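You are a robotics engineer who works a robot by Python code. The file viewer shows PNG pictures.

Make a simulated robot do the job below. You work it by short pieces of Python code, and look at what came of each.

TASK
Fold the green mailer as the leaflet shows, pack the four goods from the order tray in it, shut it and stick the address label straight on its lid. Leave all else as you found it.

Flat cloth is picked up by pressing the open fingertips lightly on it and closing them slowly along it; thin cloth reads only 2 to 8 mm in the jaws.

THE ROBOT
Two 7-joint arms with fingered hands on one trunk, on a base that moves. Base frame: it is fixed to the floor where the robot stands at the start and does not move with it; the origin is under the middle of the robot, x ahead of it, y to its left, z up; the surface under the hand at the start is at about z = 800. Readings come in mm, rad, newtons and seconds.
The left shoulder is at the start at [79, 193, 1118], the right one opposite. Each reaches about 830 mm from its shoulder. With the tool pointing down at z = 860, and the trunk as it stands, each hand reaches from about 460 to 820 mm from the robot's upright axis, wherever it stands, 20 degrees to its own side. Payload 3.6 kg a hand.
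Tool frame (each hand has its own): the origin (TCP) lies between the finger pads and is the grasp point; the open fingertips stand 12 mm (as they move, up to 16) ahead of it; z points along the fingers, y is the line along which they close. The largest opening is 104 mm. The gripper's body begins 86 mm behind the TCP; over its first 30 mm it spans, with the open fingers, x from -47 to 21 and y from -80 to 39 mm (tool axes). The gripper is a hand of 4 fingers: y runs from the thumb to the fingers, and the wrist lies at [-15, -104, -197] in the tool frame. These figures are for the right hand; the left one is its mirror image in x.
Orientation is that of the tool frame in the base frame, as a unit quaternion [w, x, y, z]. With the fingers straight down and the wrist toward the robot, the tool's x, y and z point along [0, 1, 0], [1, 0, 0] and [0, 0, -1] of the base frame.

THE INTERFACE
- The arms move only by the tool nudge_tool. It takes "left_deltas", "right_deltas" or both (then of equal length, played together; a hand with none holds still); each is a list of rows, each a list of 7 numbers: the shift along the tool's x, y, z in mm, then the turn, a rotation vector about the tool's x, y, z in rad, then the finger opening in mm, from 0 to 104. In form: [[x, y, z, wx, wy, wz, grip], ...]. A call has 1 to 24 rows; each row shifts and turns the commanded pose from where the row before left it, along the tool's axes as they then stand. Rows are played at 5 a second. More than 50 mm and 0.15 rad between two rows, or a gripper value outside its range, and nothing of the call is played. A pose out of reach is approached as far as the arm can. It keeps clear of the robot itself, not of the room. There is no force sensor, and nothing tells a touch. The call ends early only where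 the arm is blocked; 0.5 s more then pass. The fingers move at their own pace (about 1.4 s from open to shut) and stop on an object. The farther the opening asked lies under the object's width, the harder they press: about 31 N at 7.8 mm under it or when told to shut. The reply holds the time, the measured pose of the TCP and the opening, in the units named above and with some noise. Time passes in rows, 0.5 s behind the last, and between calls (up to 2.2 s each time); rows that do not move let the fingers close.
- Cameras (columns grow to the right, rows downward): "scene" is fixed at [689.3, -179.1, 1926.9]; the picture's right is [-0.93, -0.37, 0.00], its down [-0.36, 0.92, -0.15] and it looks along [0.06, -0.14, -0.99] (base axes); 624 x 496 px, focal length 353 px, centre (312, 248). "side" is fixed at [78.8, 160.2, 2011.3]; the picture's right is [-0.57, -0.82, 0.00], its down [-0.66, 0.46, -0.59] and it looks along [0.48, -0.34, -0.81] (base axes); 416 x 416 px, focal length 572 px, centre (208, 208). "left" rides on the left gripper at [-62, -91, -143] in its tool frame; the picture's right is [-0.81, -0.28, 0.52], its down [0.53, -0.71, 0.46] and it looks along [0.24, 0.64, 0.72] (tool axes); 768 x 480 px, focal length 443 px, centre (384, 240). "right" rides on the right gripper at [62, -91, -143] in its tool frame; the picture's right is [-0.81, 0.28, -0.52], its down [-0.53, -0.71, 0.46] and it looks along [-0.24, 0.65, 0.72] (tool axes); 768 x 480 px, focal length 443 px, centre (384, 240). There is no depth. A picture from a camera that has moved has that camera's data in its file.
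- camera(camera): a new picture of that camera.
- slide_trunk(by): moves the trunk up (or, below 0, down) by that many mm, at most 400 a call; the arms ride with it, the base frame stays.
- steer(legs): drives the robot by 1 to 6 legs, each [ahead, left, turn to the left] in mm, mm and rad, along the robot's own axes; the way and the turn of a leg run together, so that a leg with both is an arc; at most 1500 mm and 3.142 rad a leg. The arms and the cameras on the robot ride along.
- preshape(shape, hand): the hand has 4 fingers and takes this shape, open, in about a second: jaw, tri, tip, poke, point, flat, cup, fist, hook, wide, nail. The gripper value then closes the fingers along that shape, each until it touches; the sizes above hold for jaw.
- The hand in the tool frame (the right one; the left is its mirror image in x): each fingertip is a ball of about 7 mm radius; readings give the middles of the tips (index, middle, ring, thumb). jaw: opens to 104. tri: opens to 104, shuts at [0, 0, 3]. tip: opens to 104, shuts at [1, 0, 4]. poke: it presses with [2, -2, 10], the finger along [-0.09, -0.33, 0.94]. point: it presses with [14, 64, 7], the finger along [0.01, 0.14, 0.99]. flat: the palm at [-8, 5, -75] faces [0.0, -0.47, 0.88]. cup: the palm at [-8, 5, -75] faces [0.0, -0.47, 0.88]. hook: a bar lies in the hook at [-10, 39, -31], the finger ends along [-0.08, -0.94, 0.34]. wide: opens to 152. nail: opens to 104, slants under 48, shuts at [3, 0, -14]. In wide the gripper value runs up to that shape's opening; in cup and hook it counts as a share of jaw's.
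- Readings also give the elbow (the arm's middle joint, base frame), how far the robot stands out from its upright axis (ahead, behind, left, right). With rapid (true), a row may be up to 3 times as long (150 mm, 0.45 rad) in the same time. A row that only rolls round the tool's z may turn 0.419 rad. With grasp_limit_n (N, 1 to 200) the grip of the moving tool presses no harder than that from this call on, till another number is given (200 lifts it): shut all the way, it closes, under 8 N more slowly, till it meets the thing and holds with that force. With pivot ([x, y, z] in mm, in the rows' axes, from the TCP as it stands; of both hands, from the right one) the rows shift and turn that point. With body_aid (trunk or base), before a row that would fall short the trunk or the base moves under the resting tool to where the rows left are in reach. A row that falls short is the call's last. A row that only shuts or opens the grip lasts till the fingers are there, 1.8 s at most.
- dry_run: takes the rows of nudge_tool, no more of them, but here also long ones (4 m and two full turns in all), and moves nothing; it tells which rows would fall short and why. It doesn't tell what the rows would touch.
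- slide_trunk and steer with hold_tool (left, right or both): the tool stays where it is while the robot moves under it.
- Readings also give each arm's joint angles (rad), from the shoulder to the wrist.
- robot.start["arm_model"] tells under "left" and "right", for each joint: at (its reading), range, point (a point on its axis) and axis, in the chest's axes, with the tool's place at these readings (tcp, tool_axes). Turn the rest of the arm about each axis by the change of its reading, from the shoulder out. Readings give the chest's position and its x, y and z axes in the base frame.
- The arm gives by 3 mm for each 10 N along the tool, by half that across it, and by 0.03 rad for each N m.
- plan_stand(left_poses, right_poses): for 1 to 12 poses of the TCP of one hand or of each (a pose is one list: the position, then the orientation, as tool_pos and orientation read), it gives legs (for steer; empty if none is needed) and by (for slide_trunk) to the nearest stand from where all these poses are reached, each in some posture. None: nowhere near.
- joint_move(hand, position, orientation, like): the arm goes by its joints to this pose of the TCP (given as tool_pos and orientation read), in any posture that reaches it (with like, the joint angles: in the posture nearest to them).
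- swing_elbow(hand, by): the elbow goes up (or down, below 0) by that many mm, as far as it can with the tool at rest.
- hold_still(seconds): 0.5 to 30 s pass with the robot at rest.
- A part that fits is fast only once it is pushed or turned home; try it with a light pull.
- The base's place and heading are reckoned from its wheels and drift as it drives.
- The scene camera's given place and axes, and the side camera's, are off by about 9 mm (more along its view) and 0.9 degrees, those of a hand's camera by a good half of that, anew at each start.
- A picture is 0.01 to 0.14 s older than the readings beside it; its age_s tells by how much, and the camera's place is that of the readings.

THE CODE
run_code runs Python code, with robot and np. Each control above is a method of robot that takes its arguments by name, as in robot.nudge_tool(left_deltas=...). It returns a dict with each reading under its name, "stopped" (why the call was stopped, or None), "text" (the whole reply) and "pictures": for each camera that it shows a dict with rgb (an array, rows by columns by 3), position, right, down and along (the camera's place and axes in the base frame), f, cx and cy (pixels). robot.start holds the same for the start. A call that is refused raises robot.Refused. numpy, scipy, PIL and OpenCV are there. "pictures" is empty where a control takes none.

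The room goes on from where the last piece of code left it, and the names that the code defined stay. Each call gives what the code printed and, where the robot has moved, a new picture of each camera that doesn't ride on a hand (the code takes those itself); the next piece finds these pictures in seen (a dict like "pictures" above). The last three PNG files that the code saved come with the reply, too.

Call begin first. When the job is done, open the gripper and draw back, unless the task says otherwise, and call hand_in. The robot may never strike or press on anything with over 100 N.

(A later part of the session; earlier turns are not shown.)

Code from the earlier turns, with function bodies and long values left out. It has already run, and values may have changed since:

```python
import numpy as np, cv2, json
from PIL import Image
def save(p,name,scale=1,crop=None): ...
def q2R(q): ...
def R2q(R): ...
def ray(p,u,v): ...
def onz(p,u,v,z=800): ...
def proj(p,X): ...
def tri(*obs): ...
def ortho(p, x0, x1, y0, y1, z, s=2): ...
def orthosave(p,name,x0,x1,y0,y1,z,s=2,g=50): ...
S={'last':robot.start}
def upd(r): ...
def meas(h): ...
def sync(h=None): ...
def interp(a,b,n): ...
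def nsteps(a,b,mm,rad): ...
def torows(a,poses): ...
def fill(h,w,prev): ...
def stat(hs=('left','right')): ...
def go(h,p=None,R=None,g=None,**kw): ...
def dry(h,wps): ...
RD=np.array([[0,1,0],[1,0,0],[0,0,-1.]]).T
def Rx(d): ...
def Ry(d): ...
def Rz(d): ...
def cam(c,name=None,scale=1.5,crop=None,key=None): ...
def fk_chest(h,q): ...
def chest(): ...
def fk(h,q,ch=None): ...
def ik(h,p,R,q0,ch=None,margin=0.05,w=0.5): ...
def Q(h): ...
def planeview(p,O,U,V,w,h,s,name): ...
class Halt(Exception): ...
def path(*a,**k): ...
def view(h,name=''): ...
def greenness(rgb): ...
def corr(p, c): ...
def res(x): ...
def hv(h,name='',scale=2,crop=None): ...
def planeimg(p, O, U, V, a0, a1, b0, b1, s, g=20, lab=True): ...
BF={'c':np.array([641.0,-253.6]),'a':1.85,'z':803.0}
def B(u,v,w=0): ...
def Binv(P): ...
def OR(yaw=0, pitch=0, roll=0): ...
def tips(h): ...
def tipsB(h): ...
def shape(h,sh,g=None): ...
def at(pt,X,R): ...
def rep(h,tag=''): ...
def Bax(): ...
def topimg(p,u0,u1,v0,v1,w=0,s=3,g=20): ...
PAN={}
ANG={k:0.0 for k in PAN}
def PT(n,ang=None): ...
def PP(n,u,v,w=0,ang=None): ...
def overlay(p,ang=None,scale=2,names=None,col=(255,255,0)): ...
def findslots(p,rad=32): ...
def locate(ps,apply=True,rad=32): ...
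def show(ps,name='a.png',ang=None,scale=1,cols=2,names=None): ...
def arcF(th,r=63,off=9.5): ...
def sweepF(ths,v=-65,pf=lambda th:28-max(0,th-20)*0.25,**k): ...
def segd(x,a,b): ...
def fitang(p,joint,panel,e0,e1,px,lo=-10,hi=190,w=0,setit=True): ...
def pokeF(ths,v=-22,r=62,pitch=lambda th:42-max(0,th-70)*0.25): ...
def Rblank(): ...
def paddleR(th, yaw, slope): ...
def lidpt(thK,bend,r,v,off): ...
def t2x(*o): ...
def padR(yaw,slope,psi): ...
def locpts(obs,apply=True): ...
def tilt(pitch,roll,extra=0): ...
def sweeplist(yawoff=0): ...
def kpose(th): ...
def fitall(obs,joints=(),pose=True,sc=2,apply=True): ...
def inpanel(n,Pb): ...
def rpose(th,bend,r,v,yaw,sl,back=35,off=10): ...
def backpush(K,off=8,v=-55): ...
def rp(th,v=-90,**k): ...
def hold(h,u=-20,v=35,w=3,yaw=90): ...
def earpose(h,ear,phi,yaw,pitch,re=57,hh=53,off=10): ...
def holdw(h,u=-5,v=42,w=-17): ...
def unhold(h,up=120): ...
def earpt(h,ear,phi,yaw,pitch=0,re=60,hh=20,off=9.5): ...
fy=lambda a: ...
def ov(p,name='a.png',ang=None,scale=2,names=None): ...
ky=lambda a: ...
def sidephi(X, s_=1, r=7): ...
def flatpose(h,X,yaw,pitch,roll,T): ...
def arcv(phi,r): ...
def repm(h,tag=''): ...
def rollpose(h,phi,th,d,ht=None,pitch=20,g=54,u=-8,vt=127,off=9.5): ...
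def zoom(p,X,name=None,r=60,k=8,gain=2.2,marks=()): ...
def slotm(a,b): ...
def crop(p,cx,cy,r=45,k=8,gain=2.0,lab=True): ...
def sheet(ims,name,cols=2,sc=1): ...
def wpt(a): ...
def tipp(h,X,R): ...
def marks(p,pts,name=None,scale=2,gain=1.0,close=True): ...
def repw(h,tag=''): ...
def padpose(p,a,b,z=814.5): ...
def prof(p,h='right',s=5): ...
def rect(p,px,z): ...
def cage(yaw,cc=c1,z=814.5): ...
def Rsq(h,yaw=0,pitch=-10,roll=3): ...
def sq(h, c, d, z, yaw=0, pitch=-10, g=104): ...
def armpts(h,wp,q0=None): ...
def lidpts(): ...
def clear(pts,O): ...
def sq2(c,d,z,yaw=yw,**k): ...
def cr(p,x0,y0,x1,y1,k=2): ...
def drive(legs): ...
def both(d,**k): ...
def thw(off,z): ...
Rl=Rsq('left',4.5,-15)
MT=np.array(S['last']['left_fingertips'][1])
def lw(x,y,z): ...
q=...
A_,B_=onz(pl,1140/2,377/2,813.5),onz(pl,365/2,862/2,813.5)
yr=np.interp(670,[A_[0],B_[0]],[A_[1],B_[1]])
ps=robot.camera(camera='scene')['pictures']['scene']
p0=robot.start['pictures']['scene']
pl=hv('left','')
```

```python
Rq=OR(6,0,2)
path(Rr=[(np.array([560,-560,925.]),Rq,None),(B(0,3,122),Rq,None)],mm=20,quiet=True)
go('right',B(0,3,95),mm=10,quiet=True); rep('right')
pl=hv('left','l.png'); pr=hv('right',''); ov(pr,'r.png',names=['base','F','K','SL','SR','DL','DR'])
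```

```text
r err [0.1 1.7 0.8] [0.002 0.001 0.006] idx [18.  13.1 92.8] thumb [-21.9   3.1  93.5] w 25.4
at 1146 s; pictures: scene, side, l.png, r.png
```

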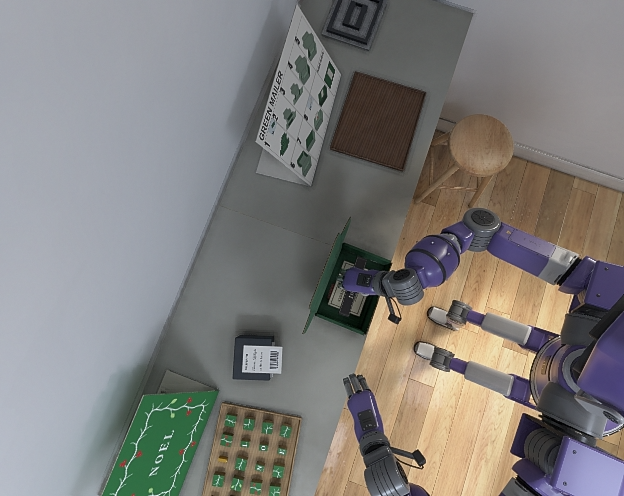

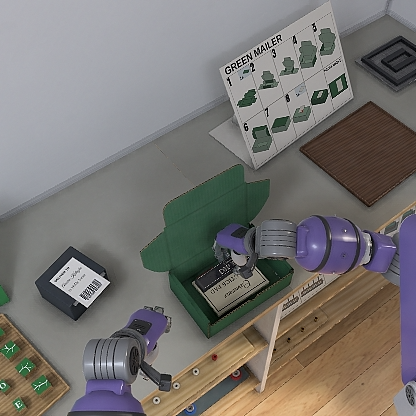

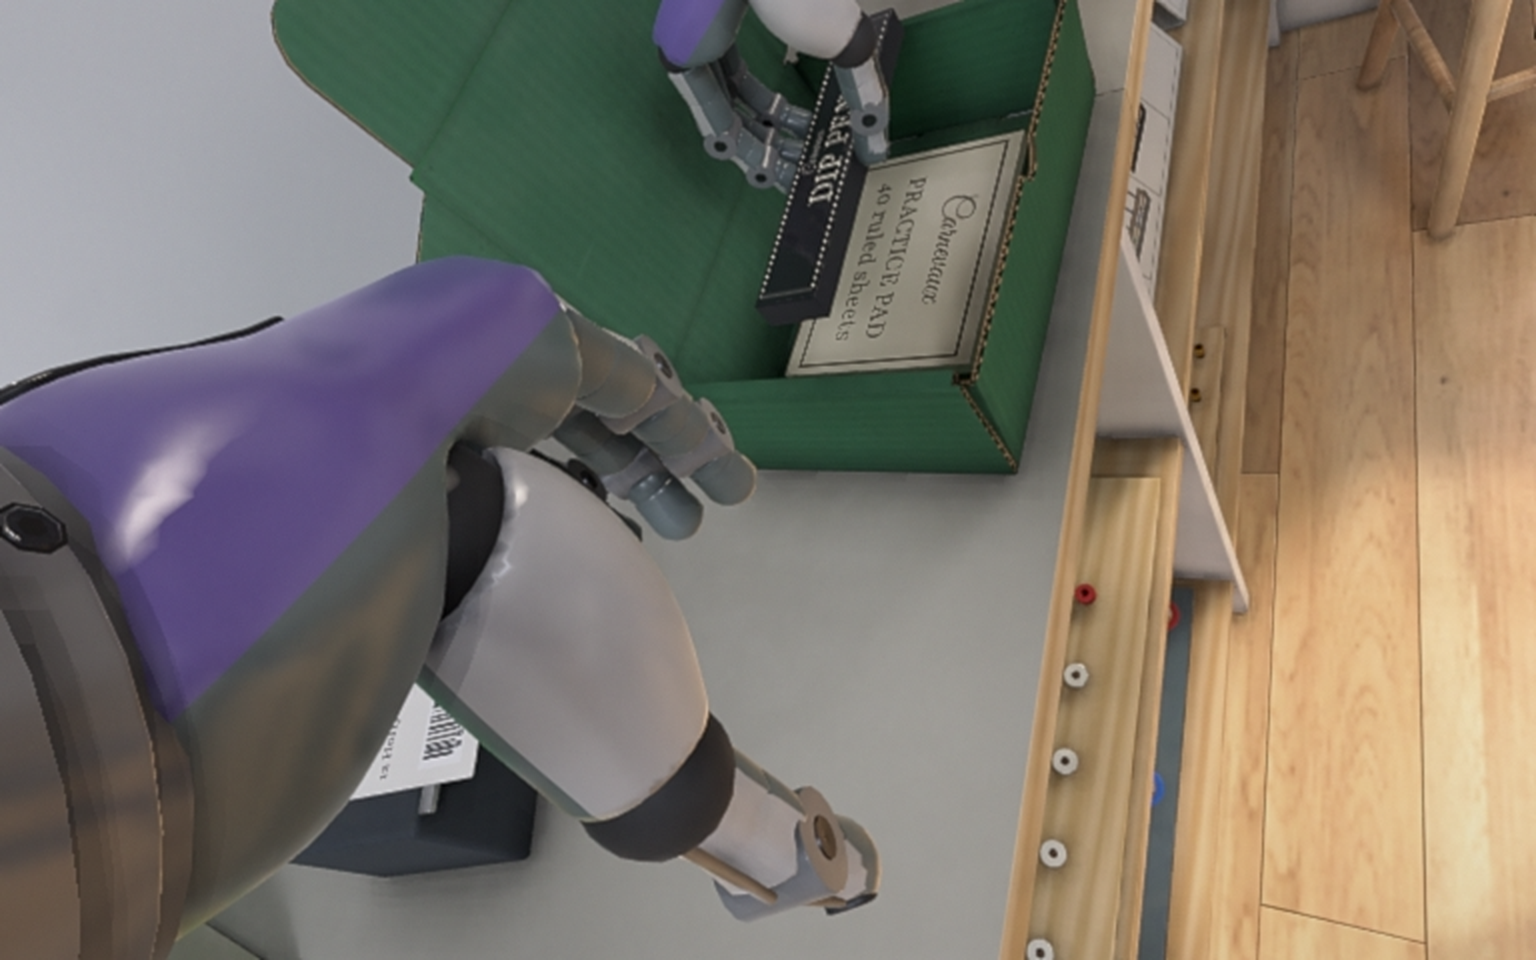

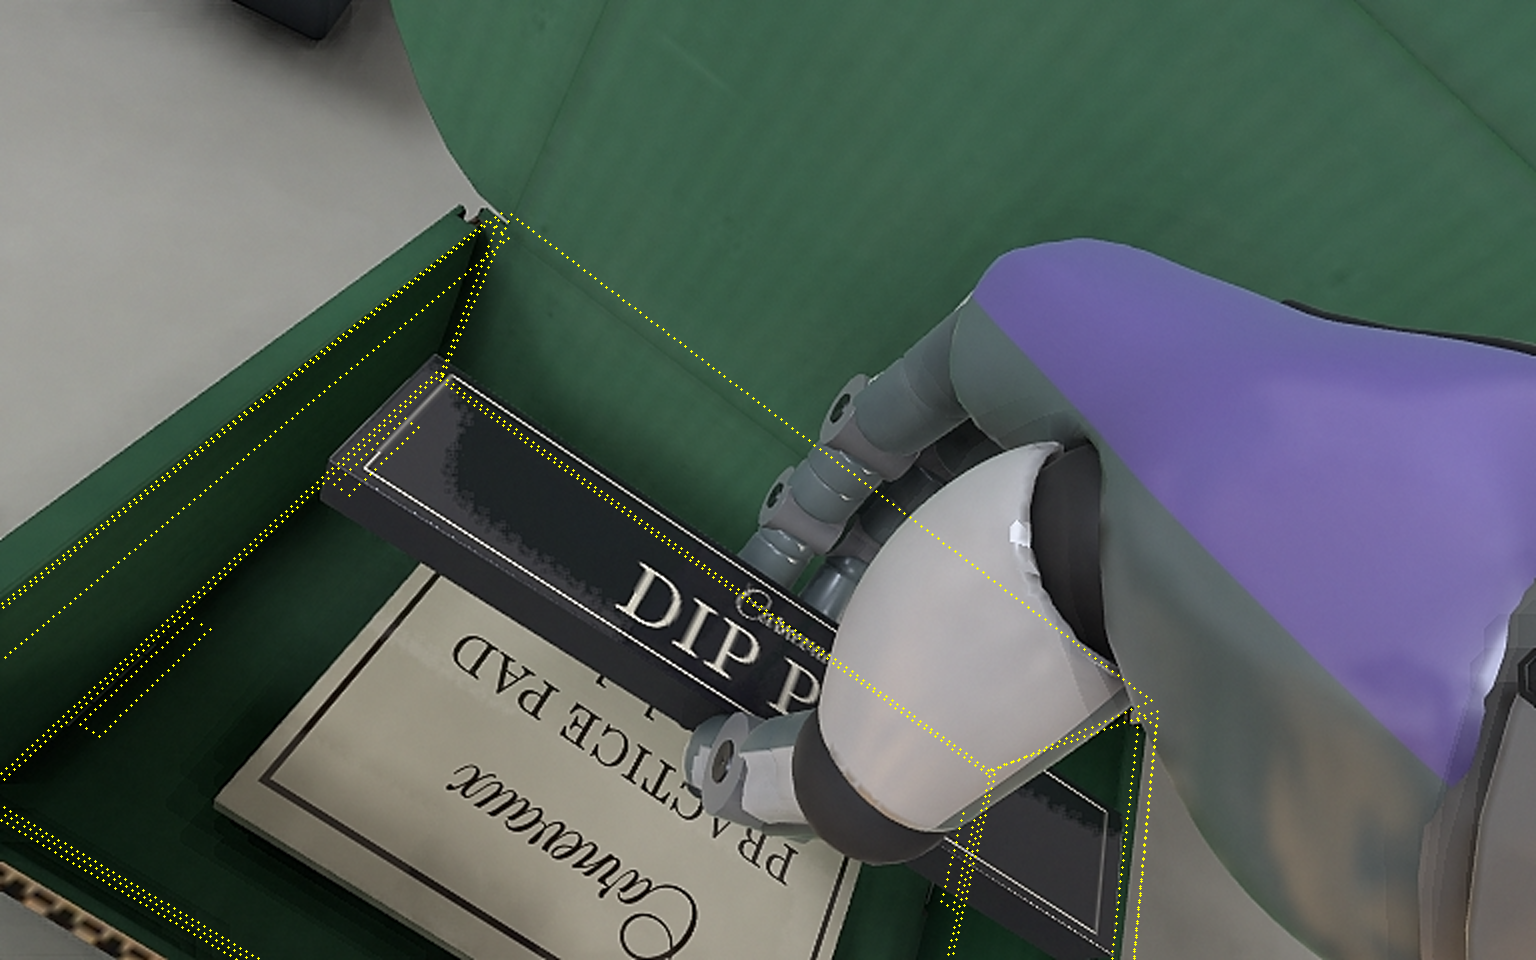

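```python
fitall([(pl,(1017,473),'base',(-78,119,-2)),(pl,(977,381),'F',(-149.2,116.5,-1.5)),(pl,(954,366),'DL',(-73.5,199.5,-1.5)),(pr,(461,205),'DL',(73.5,190,-1.5)),(pr,(1127,708),'DR',(73.5,-199.5,-1.5))])
zt=meas('right')[0][2]+3.4
print([Binv(onz(pr,a/2,b/2,zt)).round(1) for a,b in [(434,356),(329,462),(1120,812),(1113,958)]])
go('right',B(0,2,52),mm=6,quiet=True); rep('right')
for w in (45,42,40): go('right',B(0,2,w),mm=2,quiet=True); rep('right',w)
pr=hv('right','r.png')
```

```text
pose [ 566.1 -238.7] 2.02 {} res [-1.  0. -2.  0. -2. -1. -2.  3. -0. -0.]
[array([14.2, 89.3, 99.2]), array([-16.2,  88.2,  99.2]), array([ 21.1, -86.5,  99.2]), array([-10.1, -88.7,  99.2])]
 r err [-0.1  0.3  0.3] [0.005 0.001 0.003] idx [17.9 10.4 49.3] thumb [-21.6   0.2  49.8] w 25.4
45 r err [-0.3  0.1  0.3] [ 0.003 -0.001  0.006] idx [17.6 10.3 42.4] thumb [-21.8  -0.1  42.8] w 25.4
42 r err [-1.3  0.2  0.4] [0.003 0.002 0.004] idx [16.7 10.4 39.4] thumb [-22.8   0.1  39.9] w 25.4
40 r err [-0.2 -0.2 -0.2] [0.003 0.002 0.004] idx [17.7 10.  36.8] thumb [-21.7  -0.4  37.3] w 25.4
at 1150 s; pictures: scene, side, r.png
```

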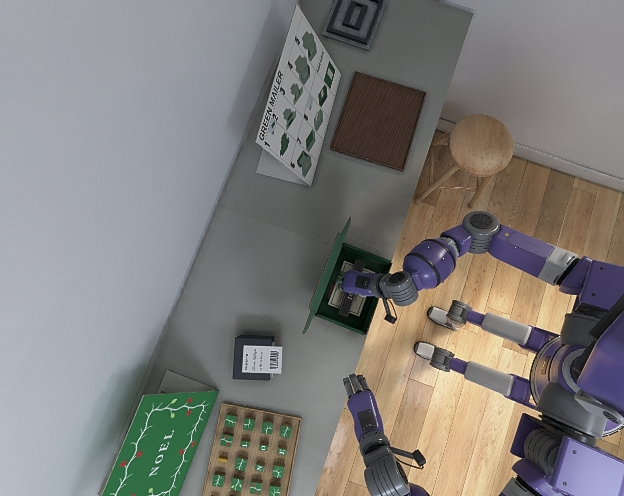

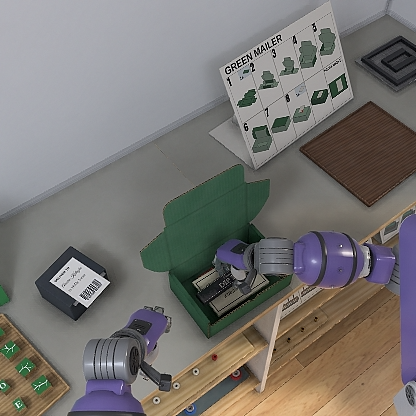

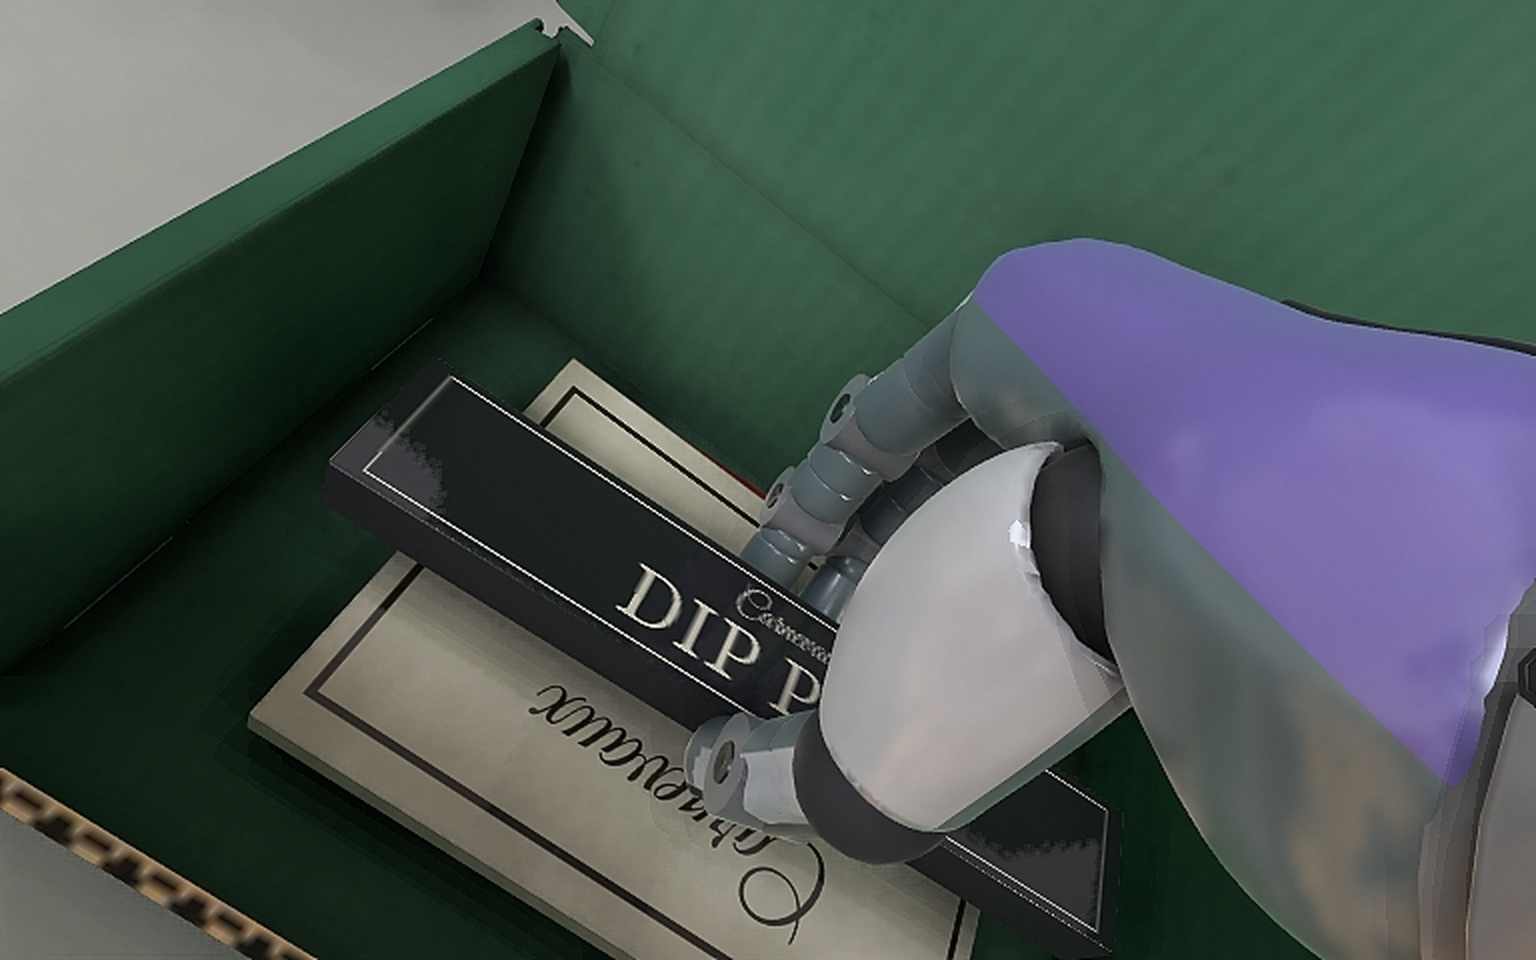

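```python
go('right',B(0,2,38),mm=1,quiet=True); rep('right')
go('right',g=44,quiet=True); rep('right')
go('right',B(0,2,60),mm=8,quiet=True); go('right',B(-20,0,150),quiet=True)
pl=hv('left','l.png'); pr=hv('right','r.png')
```

```text
r err [-0.8  0.9  0.3] [0.003 0.002 0.004] idx [17.2 11.1 35.3] thumb [-22.3   0.7  35.8] w 25.4
 r err [-0.8  0.8  0.4] [0.003 0.002 0.004] idx [27.7 12.  34.6] thumb [-30.1  -0.   35.4] w 42.0
at 1155 s; pictures: scene, side, l.png, r.png
```

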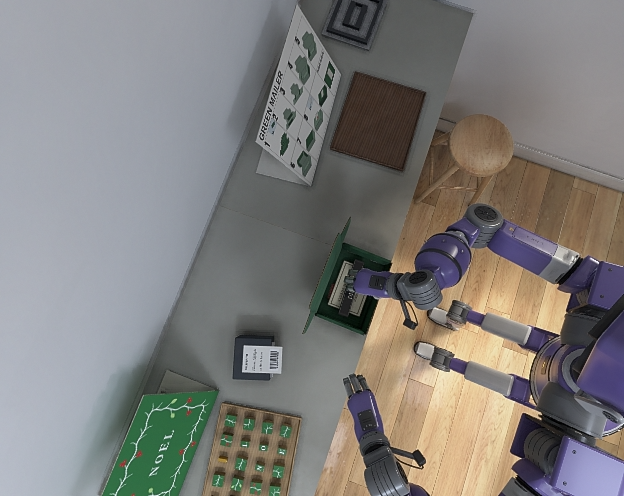

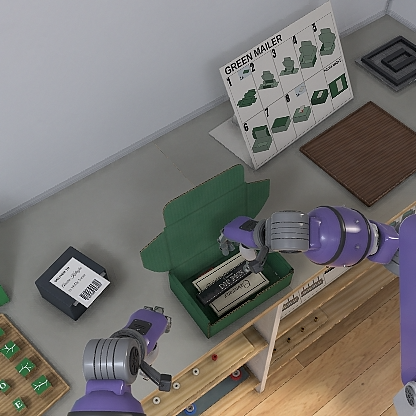

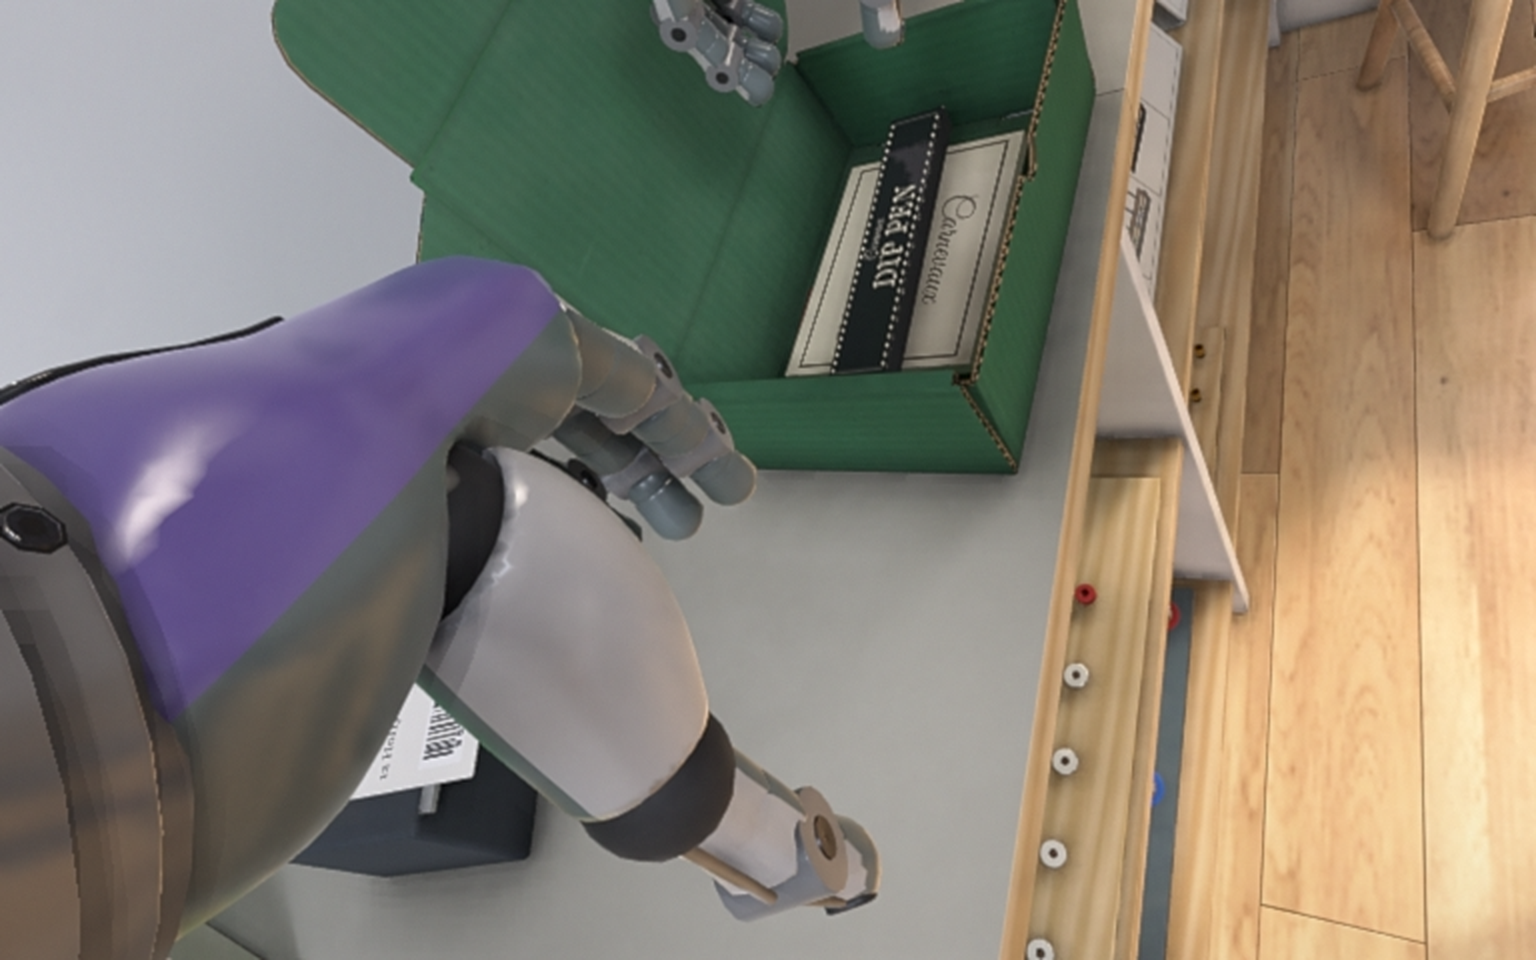

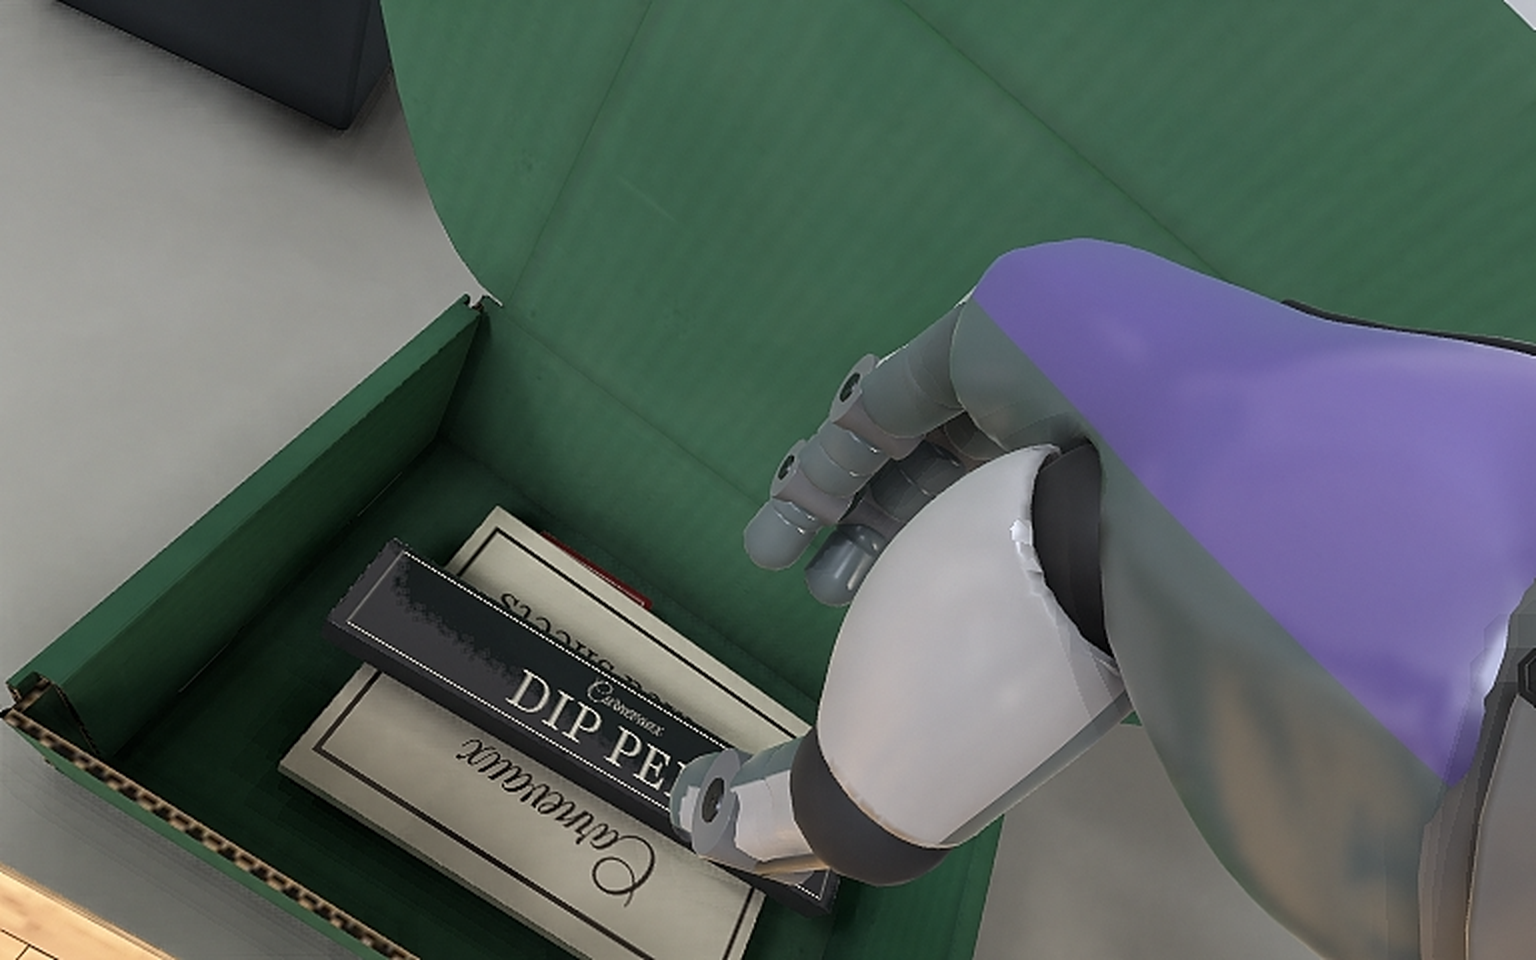

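```python
for n in ('wL','T','F'): print(n,np.round(PAN[n][3],1).tolist())
go('right',B(-110,-20,190),OR(10,10),quiet=True)
pr=hv('right',''); ov(pr,'r.png',names=['base','F','K','SL','SR','DL','DR','lid','T','wL','wR'])
go('right',B(-110,0,130),OR(0,0),0,quiet=True,grasp_limit_n=200)
go('left',B(-110,190,120),OR(-60,35),quiet=True)
ims=[]
for sh,g in (('jaw',0),('jaw',30),('tip',0),('tip',30)):
    if S['last']['right_shape']!=sh: shape('right',sh)
    go('right',g=g,quiet=True); pl=hv('left',''); P,R=meas('right'); ims.append(np.clip(planeimg(pl,P,R[:,1],R[:,2],-130,70,-170,30,3.5,20)*1.4,0,255)); print(sh,g,S['last']['right_fingertips'])
sheet(ims,'a.png'); Image.fromarray(np.asarray(pl['rgb']).astype(np.uint8)).save('l.png')
```

```text
wL [[151.0, 107.5], [154.0, 122.0], [166.0, 138.0], [188.0, 156.0], [214.0, 170.5], [269.0, 170.5], [291.0, 107.5]]
T [[298.6, -102.5], [343.0, -102.5], [358.5, -96.0], [365.0, -80.0], [365.0, 80.0], [358.5, 96.0], [343.0, 102.5], [298.6, 102.5]]
F [[-76.4, -115.0], [-149.0, -115.0], [-149.0, -11.0], [-139.0, -6.0], [-139.0, 6.0], [-149.0, 11.0], [-149.0, 115.0], [-76.4, 115.0]]
jaw 0 [[6.3, -0.1, 2.6], [-11.5, 3.4, 3.2], [-27.9, 2.7, -0.8], [-1.8, 7.1, -1.9]]
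jaw 30 [[5.7, 22.0, 4.1], [-10.6, 22.1, 4.4], [-27.0, 22.1, 1.5], [-0.5, -22.6, 3.9]]
tip 0 [[2.9, 4.2, 3.9], [-9.3, -3.9, -47.4], [-24.7, -6.5, -55.8], [0.0, -8.1, 3.6]]
tip 30 [[-0.9, 22.8, 3.6], [-9.3, -3.9, -47.4], [-24.9, -6.8, -54.6], [-0.2, -22.4, 2.7]]
at 1167 s; pictures: scene, side, r.png, a.png, l.png
```

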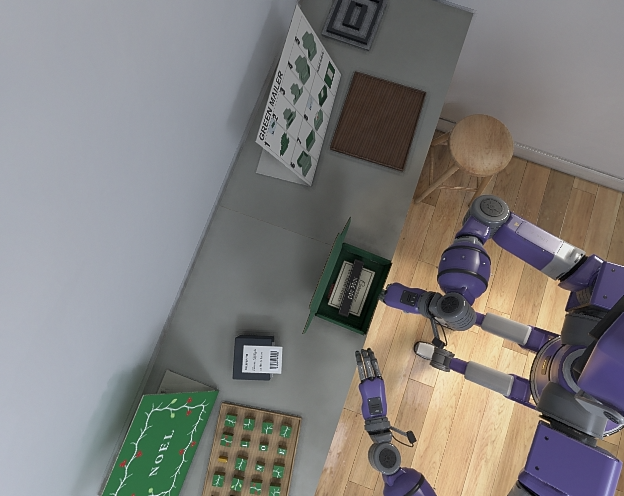

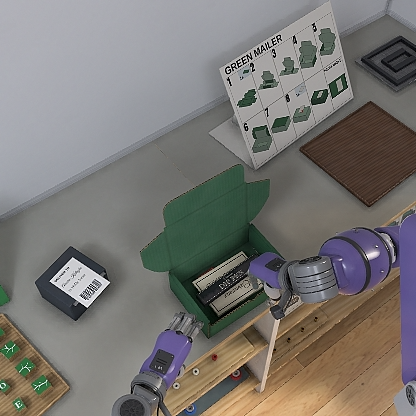

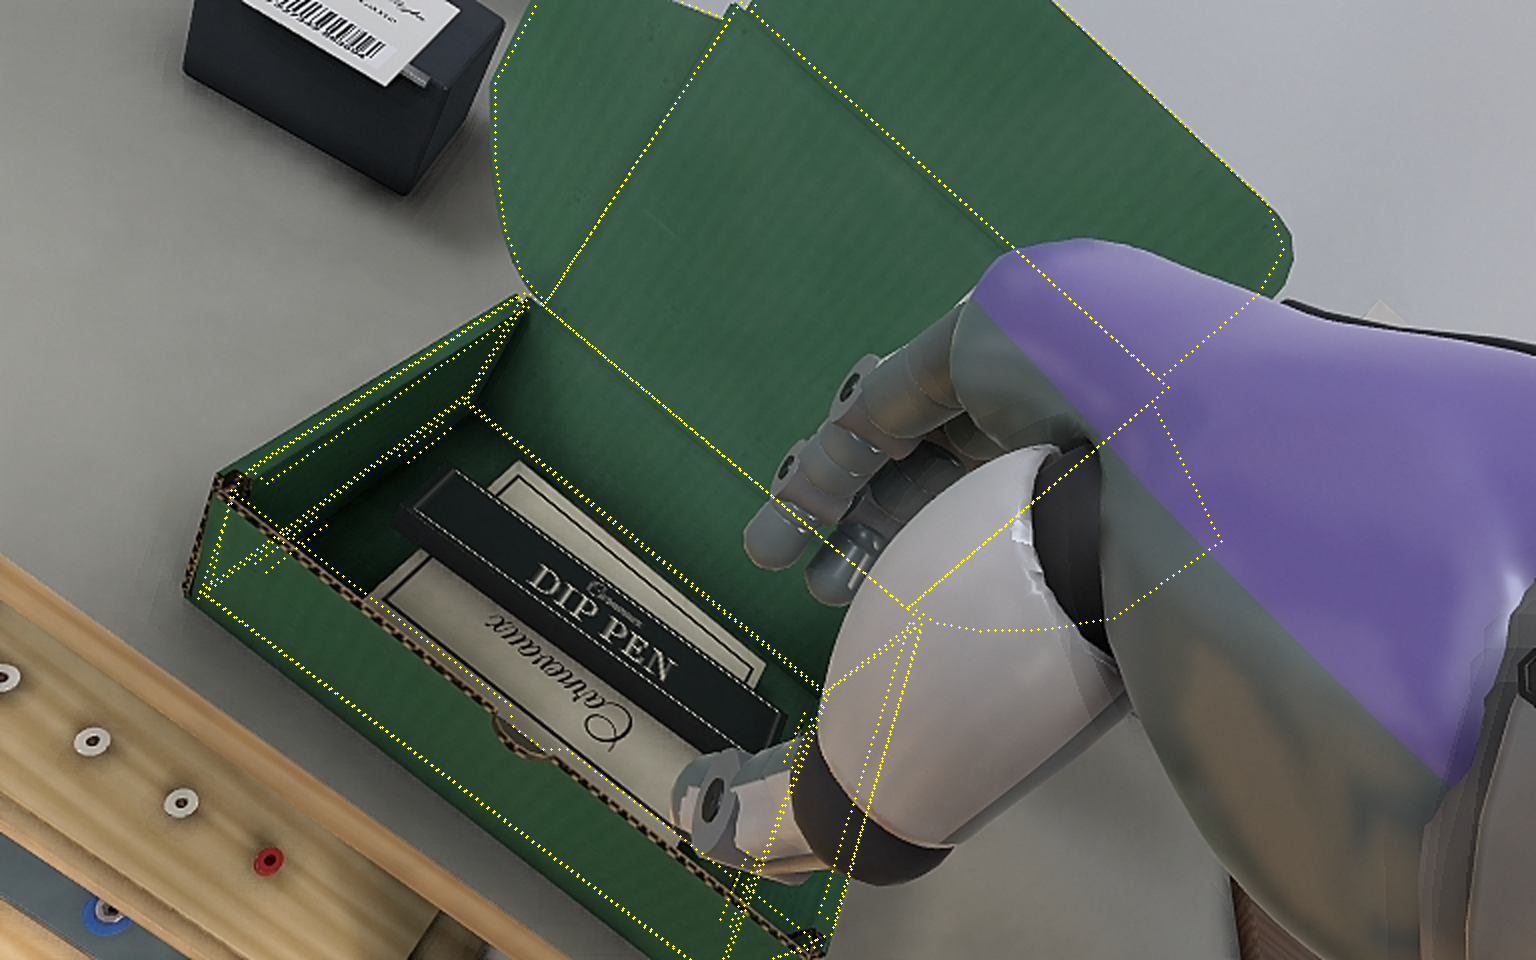

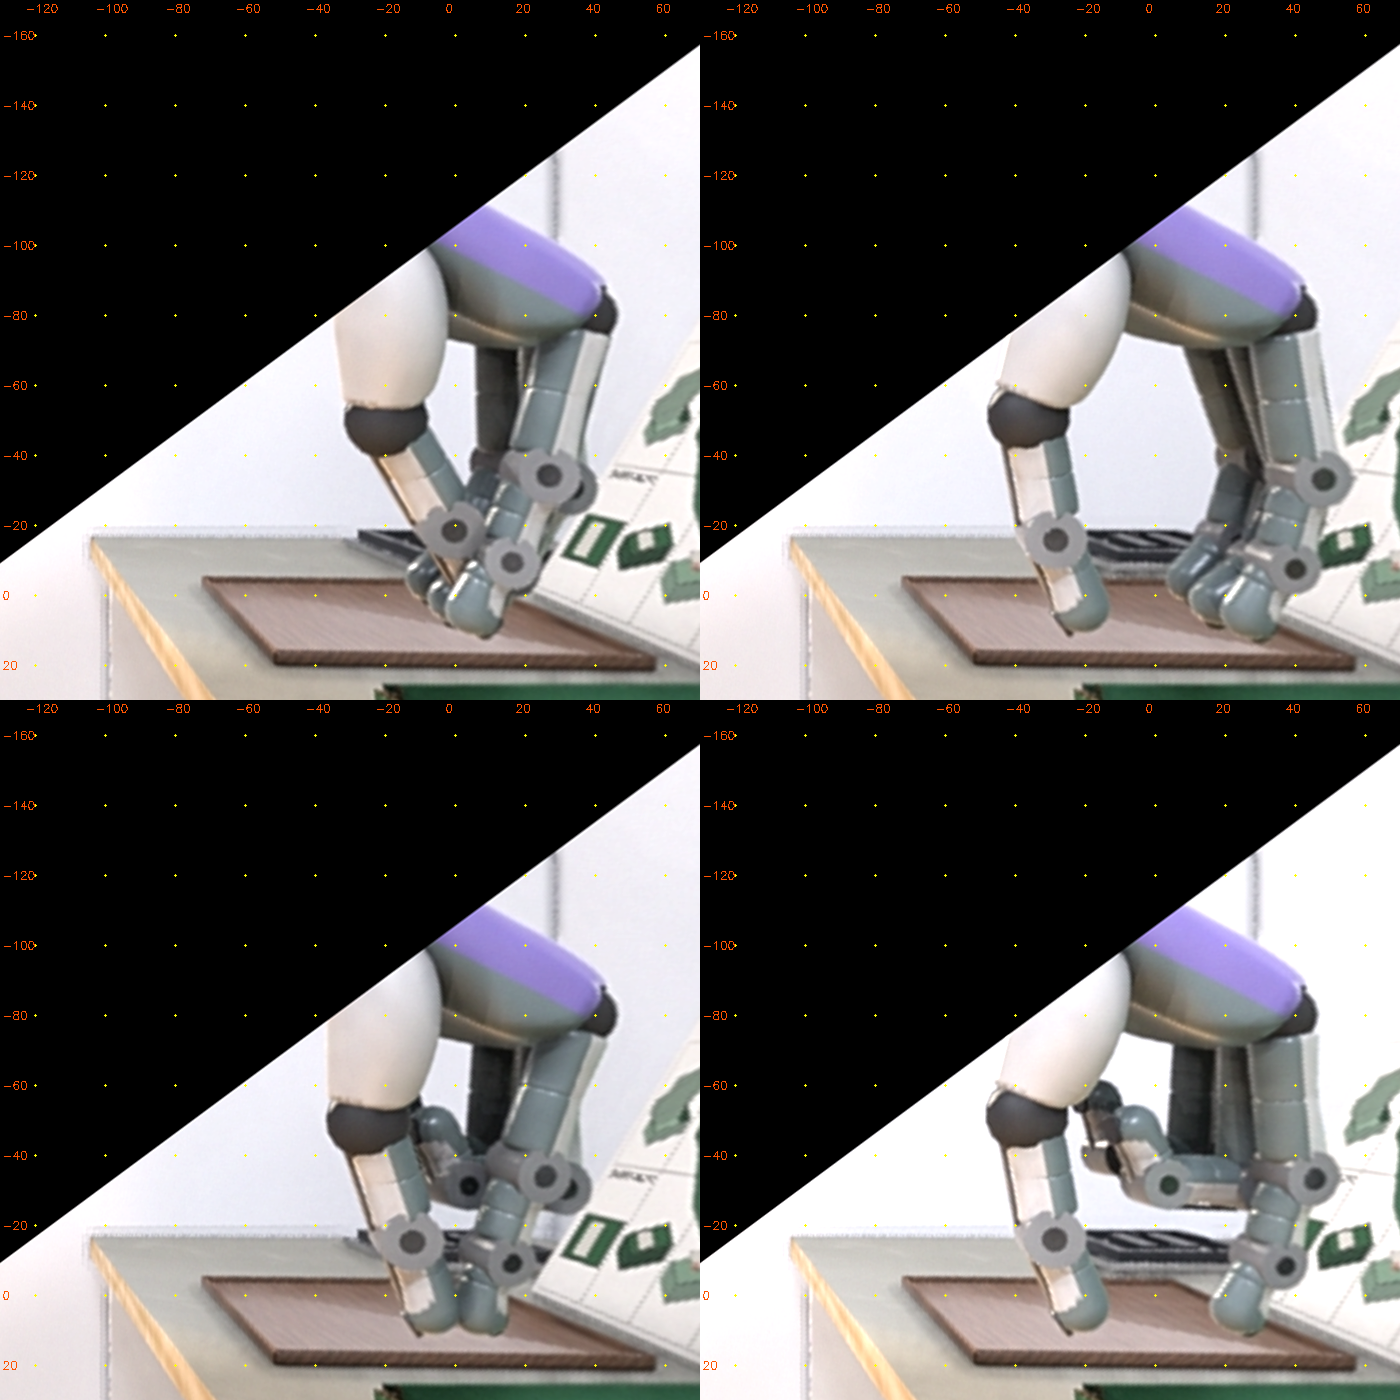

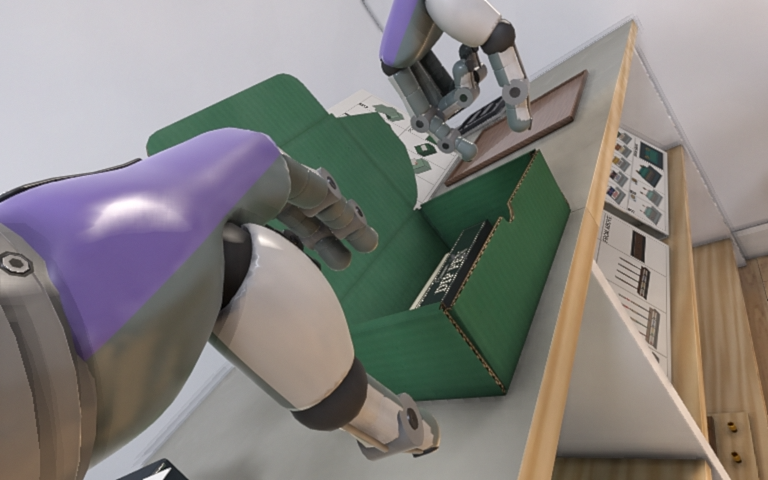

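```python
shape('right','jaw',36)
def frameW(n,ang):
    M=PT(n,ang)[:3,:3]; return Rz(BF['a'])@M
def pinT(tau,dl,lid=None,d=48,v=-15,back=0,g=None):
    an=dict(ANG); an['T']=tau
    if lid is not None: an['lid']=lid
    G=B(*PP('T',298.6+d,v,0,an)); an['T']=tau+dl; M=frameW('T',an)
    z=-M[:,0]; y=-M[:,2]; R=np.c_[np.cross(y,z),y,z]
    return (G-(3.5+back)*z,R,g)
def pinW(h,phi,dl,lid=None,hh=110,d=40,beta=38,back=0,g=None):
    s_=1 if h=='left' else -1; n='wL' if s_>0 else 'wR'
    an=dict(ANG); an[n]=phi
    if lid is not None: an['lid']=lid
    G=B(*PP(n,149.2+hh,s_*(107.5+d),0,an)); an[n]=phi+dl; M=frameW(n,an); b=np.radians(beta)
    z=-(np.cos(b)*s_*M[:,1]+np.sin(b)*M[:,0]); y=-M[:,2]; R=np.c_[np.cross(y,z),y,z]
    return (G-(3.5+back)*z,R,g)
q=None
for wp in [pinT(0,10,back=45),pinT(0,10),pinT(20,25),pinT(50,25),pinT(80,8),pinT(97,0)]:
    q,pts,e=armpts('right',wp,q); print(Binv(wp[0]).round(0),wp[1][:,2].round(2),q.round(2),'elb',Binv(pts[3]).round(0),'wr',Binv(pts[5]).round(0),Binv(pts[6]).round(0),round(e,1))
for h in ('right','left'):
  q=None
  for wp in [pinW(h,0,10,back=45),pinW(h,0,10),pinW(h,20,25),pinW(h,50,15),pinW(h,95,-20),pinW(h,95,-20,lid=46)]:
    q,pts,e=armpts(h,wp,q); print(h[0],Binv(wp[0]).round(0),wp[1][:,2].round(2),q.round(2),'elb',Binv(pts[3]).round(0),'wr',Binv(pts[5]).round(0),Binv(pts[6]).round(0),round(e,1))
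```

```text
[109. -15. 315.] [ 0.03  0.   -1.  ] [ 2.26  0.02 -1.04  0.77  0.87 -1.5   0.6 ] elb [-220. -173.  386.] wr [ -0. -30. 510.] [ 34. -30. 467.] 0.0
[110. -15. 270.] [ 0.03  0.   -1.  ] [ 2.16  0.07 -1.07  0.9   0.84 -1.47  0.66] elb [-215. -188.  355.] wr [  1. -30. 465.] [ 35. -30. 422.] 0.0
[ 92. -15. 269.] [ 0.59  0.02 -0.8 ] [ 1.88  0.35 -1.15  1.67  0.22 -1.35  1.11] elb [-234. -273.  270.] wr [-110.  -30.  365.] [-57. -30. 350.] 0.0
[ 68. -15. 256.] [ 0.92  0.03 -0.4 ] [ 1.7   0.44 -1.35  1.83 -0.56 -1.27  1.51] elb [-260. -298.  214.] wr [-154.  -30.  239.] [-101.  -30.  252.] 0.0
[ 55. -15. 234.] [ 0.98  0.03 -0.18] [ 1.62  0.44 -1.47  1.75 -0.95 -1.31  1.74] elb [-271. -296.  189.] wr [-158.  -30.  168.] [-109.  -30.  192.] 0.0
[ 53. -15. 220.] [ 1.    0.04 -0.03] [ 1.59  0.4  -1.54  1.61 -1.18 -1.37  1.91] elb [-273. -285.  177.] wr [-147.  -30.  120.] [-102.  -30.  152.] 0.0
r [  95. -185.  211.] [ 0.02  0.78 -0.63] [ 1.63  0.58 -0.5   1.18  1.28 -1.22  0.73] elb [-284. -348.  224.] wr [ -19. -329.  339.] [  16. -301.  306.] 0.0
r [  97. -150.  183.] [ 0.02  0.78 -0.63] [ 1.57  0.53 -0.53  1.23  1.22 -1.15  0.78] elb [-283. -335.  206.] wr [ -17. -294.  311.] [  18. -266.  278.] 0.0
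r [  82. -147.  185.] [ 0.44  0.57 -0.69] [ 1.43  0.47 -0.54  1.71  0.44 -1.42  1.64] elb [-297. -318.  166.] wr [ -90. -189.  322.] [ -46. -188.  288.] 0.0
r [  65. -134.  187.] [ 0.6   0.35 -0.71] [ 1.46  0.34 -0.66  1.78  0.09 -1.74  1.94] elb [-279. -278.  162.] wr [-110. -109.  325.] [ -69. -124.  291.] 0.0
r [  57. -104.  189.] [ 0.65  0.23 -0.72] [ 1.51  0.21 -0.75  1.71 -0.08 -1.92  2.07] elb [-263. -235.  168.] wr [-111.  -46.  325.] [-74. -69. 292.] 0.0
r [ -24. -104.  127.] [0.97 0.24 0.04] [ 1.11  0.47 -1.21  1.88 -1.01 -1.59  2.95] elb [-367. -304.   87.] wr [-236.  -45.   86.] [-187.  -69.   94.] 0.0
l [ 95. 185. 211.] [ 0.07 -0.77 -0.63] [ 2.35  0.9  -1.91  1.33  2.14 -0.57  0.75] elb [-291.  424.  367.] wr [-18. 329. 339.] [ 16. 301. 306.] 0.0
l [ 97. 150. 183.] [ 0.07 -0.77 -0.63] [ 2.32  0.84 -1.97  1.36  2.09 -0.46  0.84] elb [-277.  409.  364.] wr [-16. 294. 311.] [ 18. 266. 278.] 0.0
l [ 82. 147. 185.] [ 0.48 -0.54 -0.69] [ 2.24  0.84 -1.76  1.78  0.79 -1.02  2.38] elb [-275.  409.  351.] wr [-90. 189. 322.] [-46. 188. 288.] 0.0
l [ 65. 134. 187.] [ 0.63 -0.31 -0.71] [ 2.26  0.66 -1.77  1.83  0.74 -1.47  2.74] elb [-243.  363.  361.] wr [-110.  109.  325.] [-69. 124. 291.] 0.0
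l [ 57. 104. 189.] [ 0.67 -0.18 -0.72] [ 2.26  0.48 -1.76  1.74  0.79 -1.69  2.89] elb [-219.  311.  363.] wr [-111.   46.  325.] [-74.  69. 292.] 0.0
l [-24. 104. 127.] [ 0.98 -0.17  0.04] [ 1.14  0.48 -1.25  1.89 -1.01 -1.71  2.95] elb [-336.  317.   92.] wr [-236.   46.   86.] [-187.   69.   94.] 0.0
at 1170 s; pictures: scene, side
```

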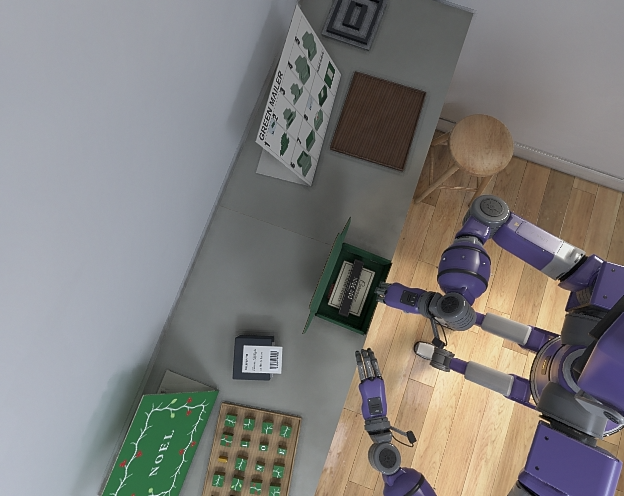

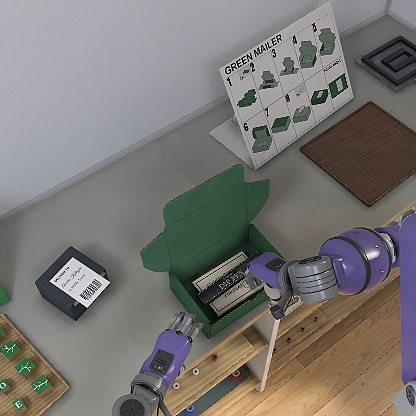

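```python
path(Rr=[(B(-40,-60,250),OR(10,10),36),(B(30,-20,335),OR(0,10),36),pinT(0,12,back=45,g=36)],quiet=True)
path(L=[(B(-60,150,130),OR(-80,10),36),(B(-38,114.2,105),OR(-90,0),36)],quiet=True)
go('left',B(-38,114.2,88),mm=10,quiet=True); rep('left'); rep('right')
pl=hv('left',''); pr=hv('right',''); ov(pl,'l.png',names=['base','F','K','SL','SR','DL','DR','lid','T','wL','wR']); ov(pr,'r.png',names=['K','SL','DL','lid','T','wL','wR'])
```

```text
l err [-0.9 -2.1 -0.5] [-0.002  0.002 -0.005] idx [-45.5  87.5  83.4] thumb [-38.4 137.2  84.4] w 35.3
 r err [2.2 3.4 2.2] [0.    0.003 0.002] idx [135.   -5.7 315.7] thumb [ 83.7 -12.6 312.5] w 37.6
at 1176 s; pictures: scene, side, l.png, r.png
```

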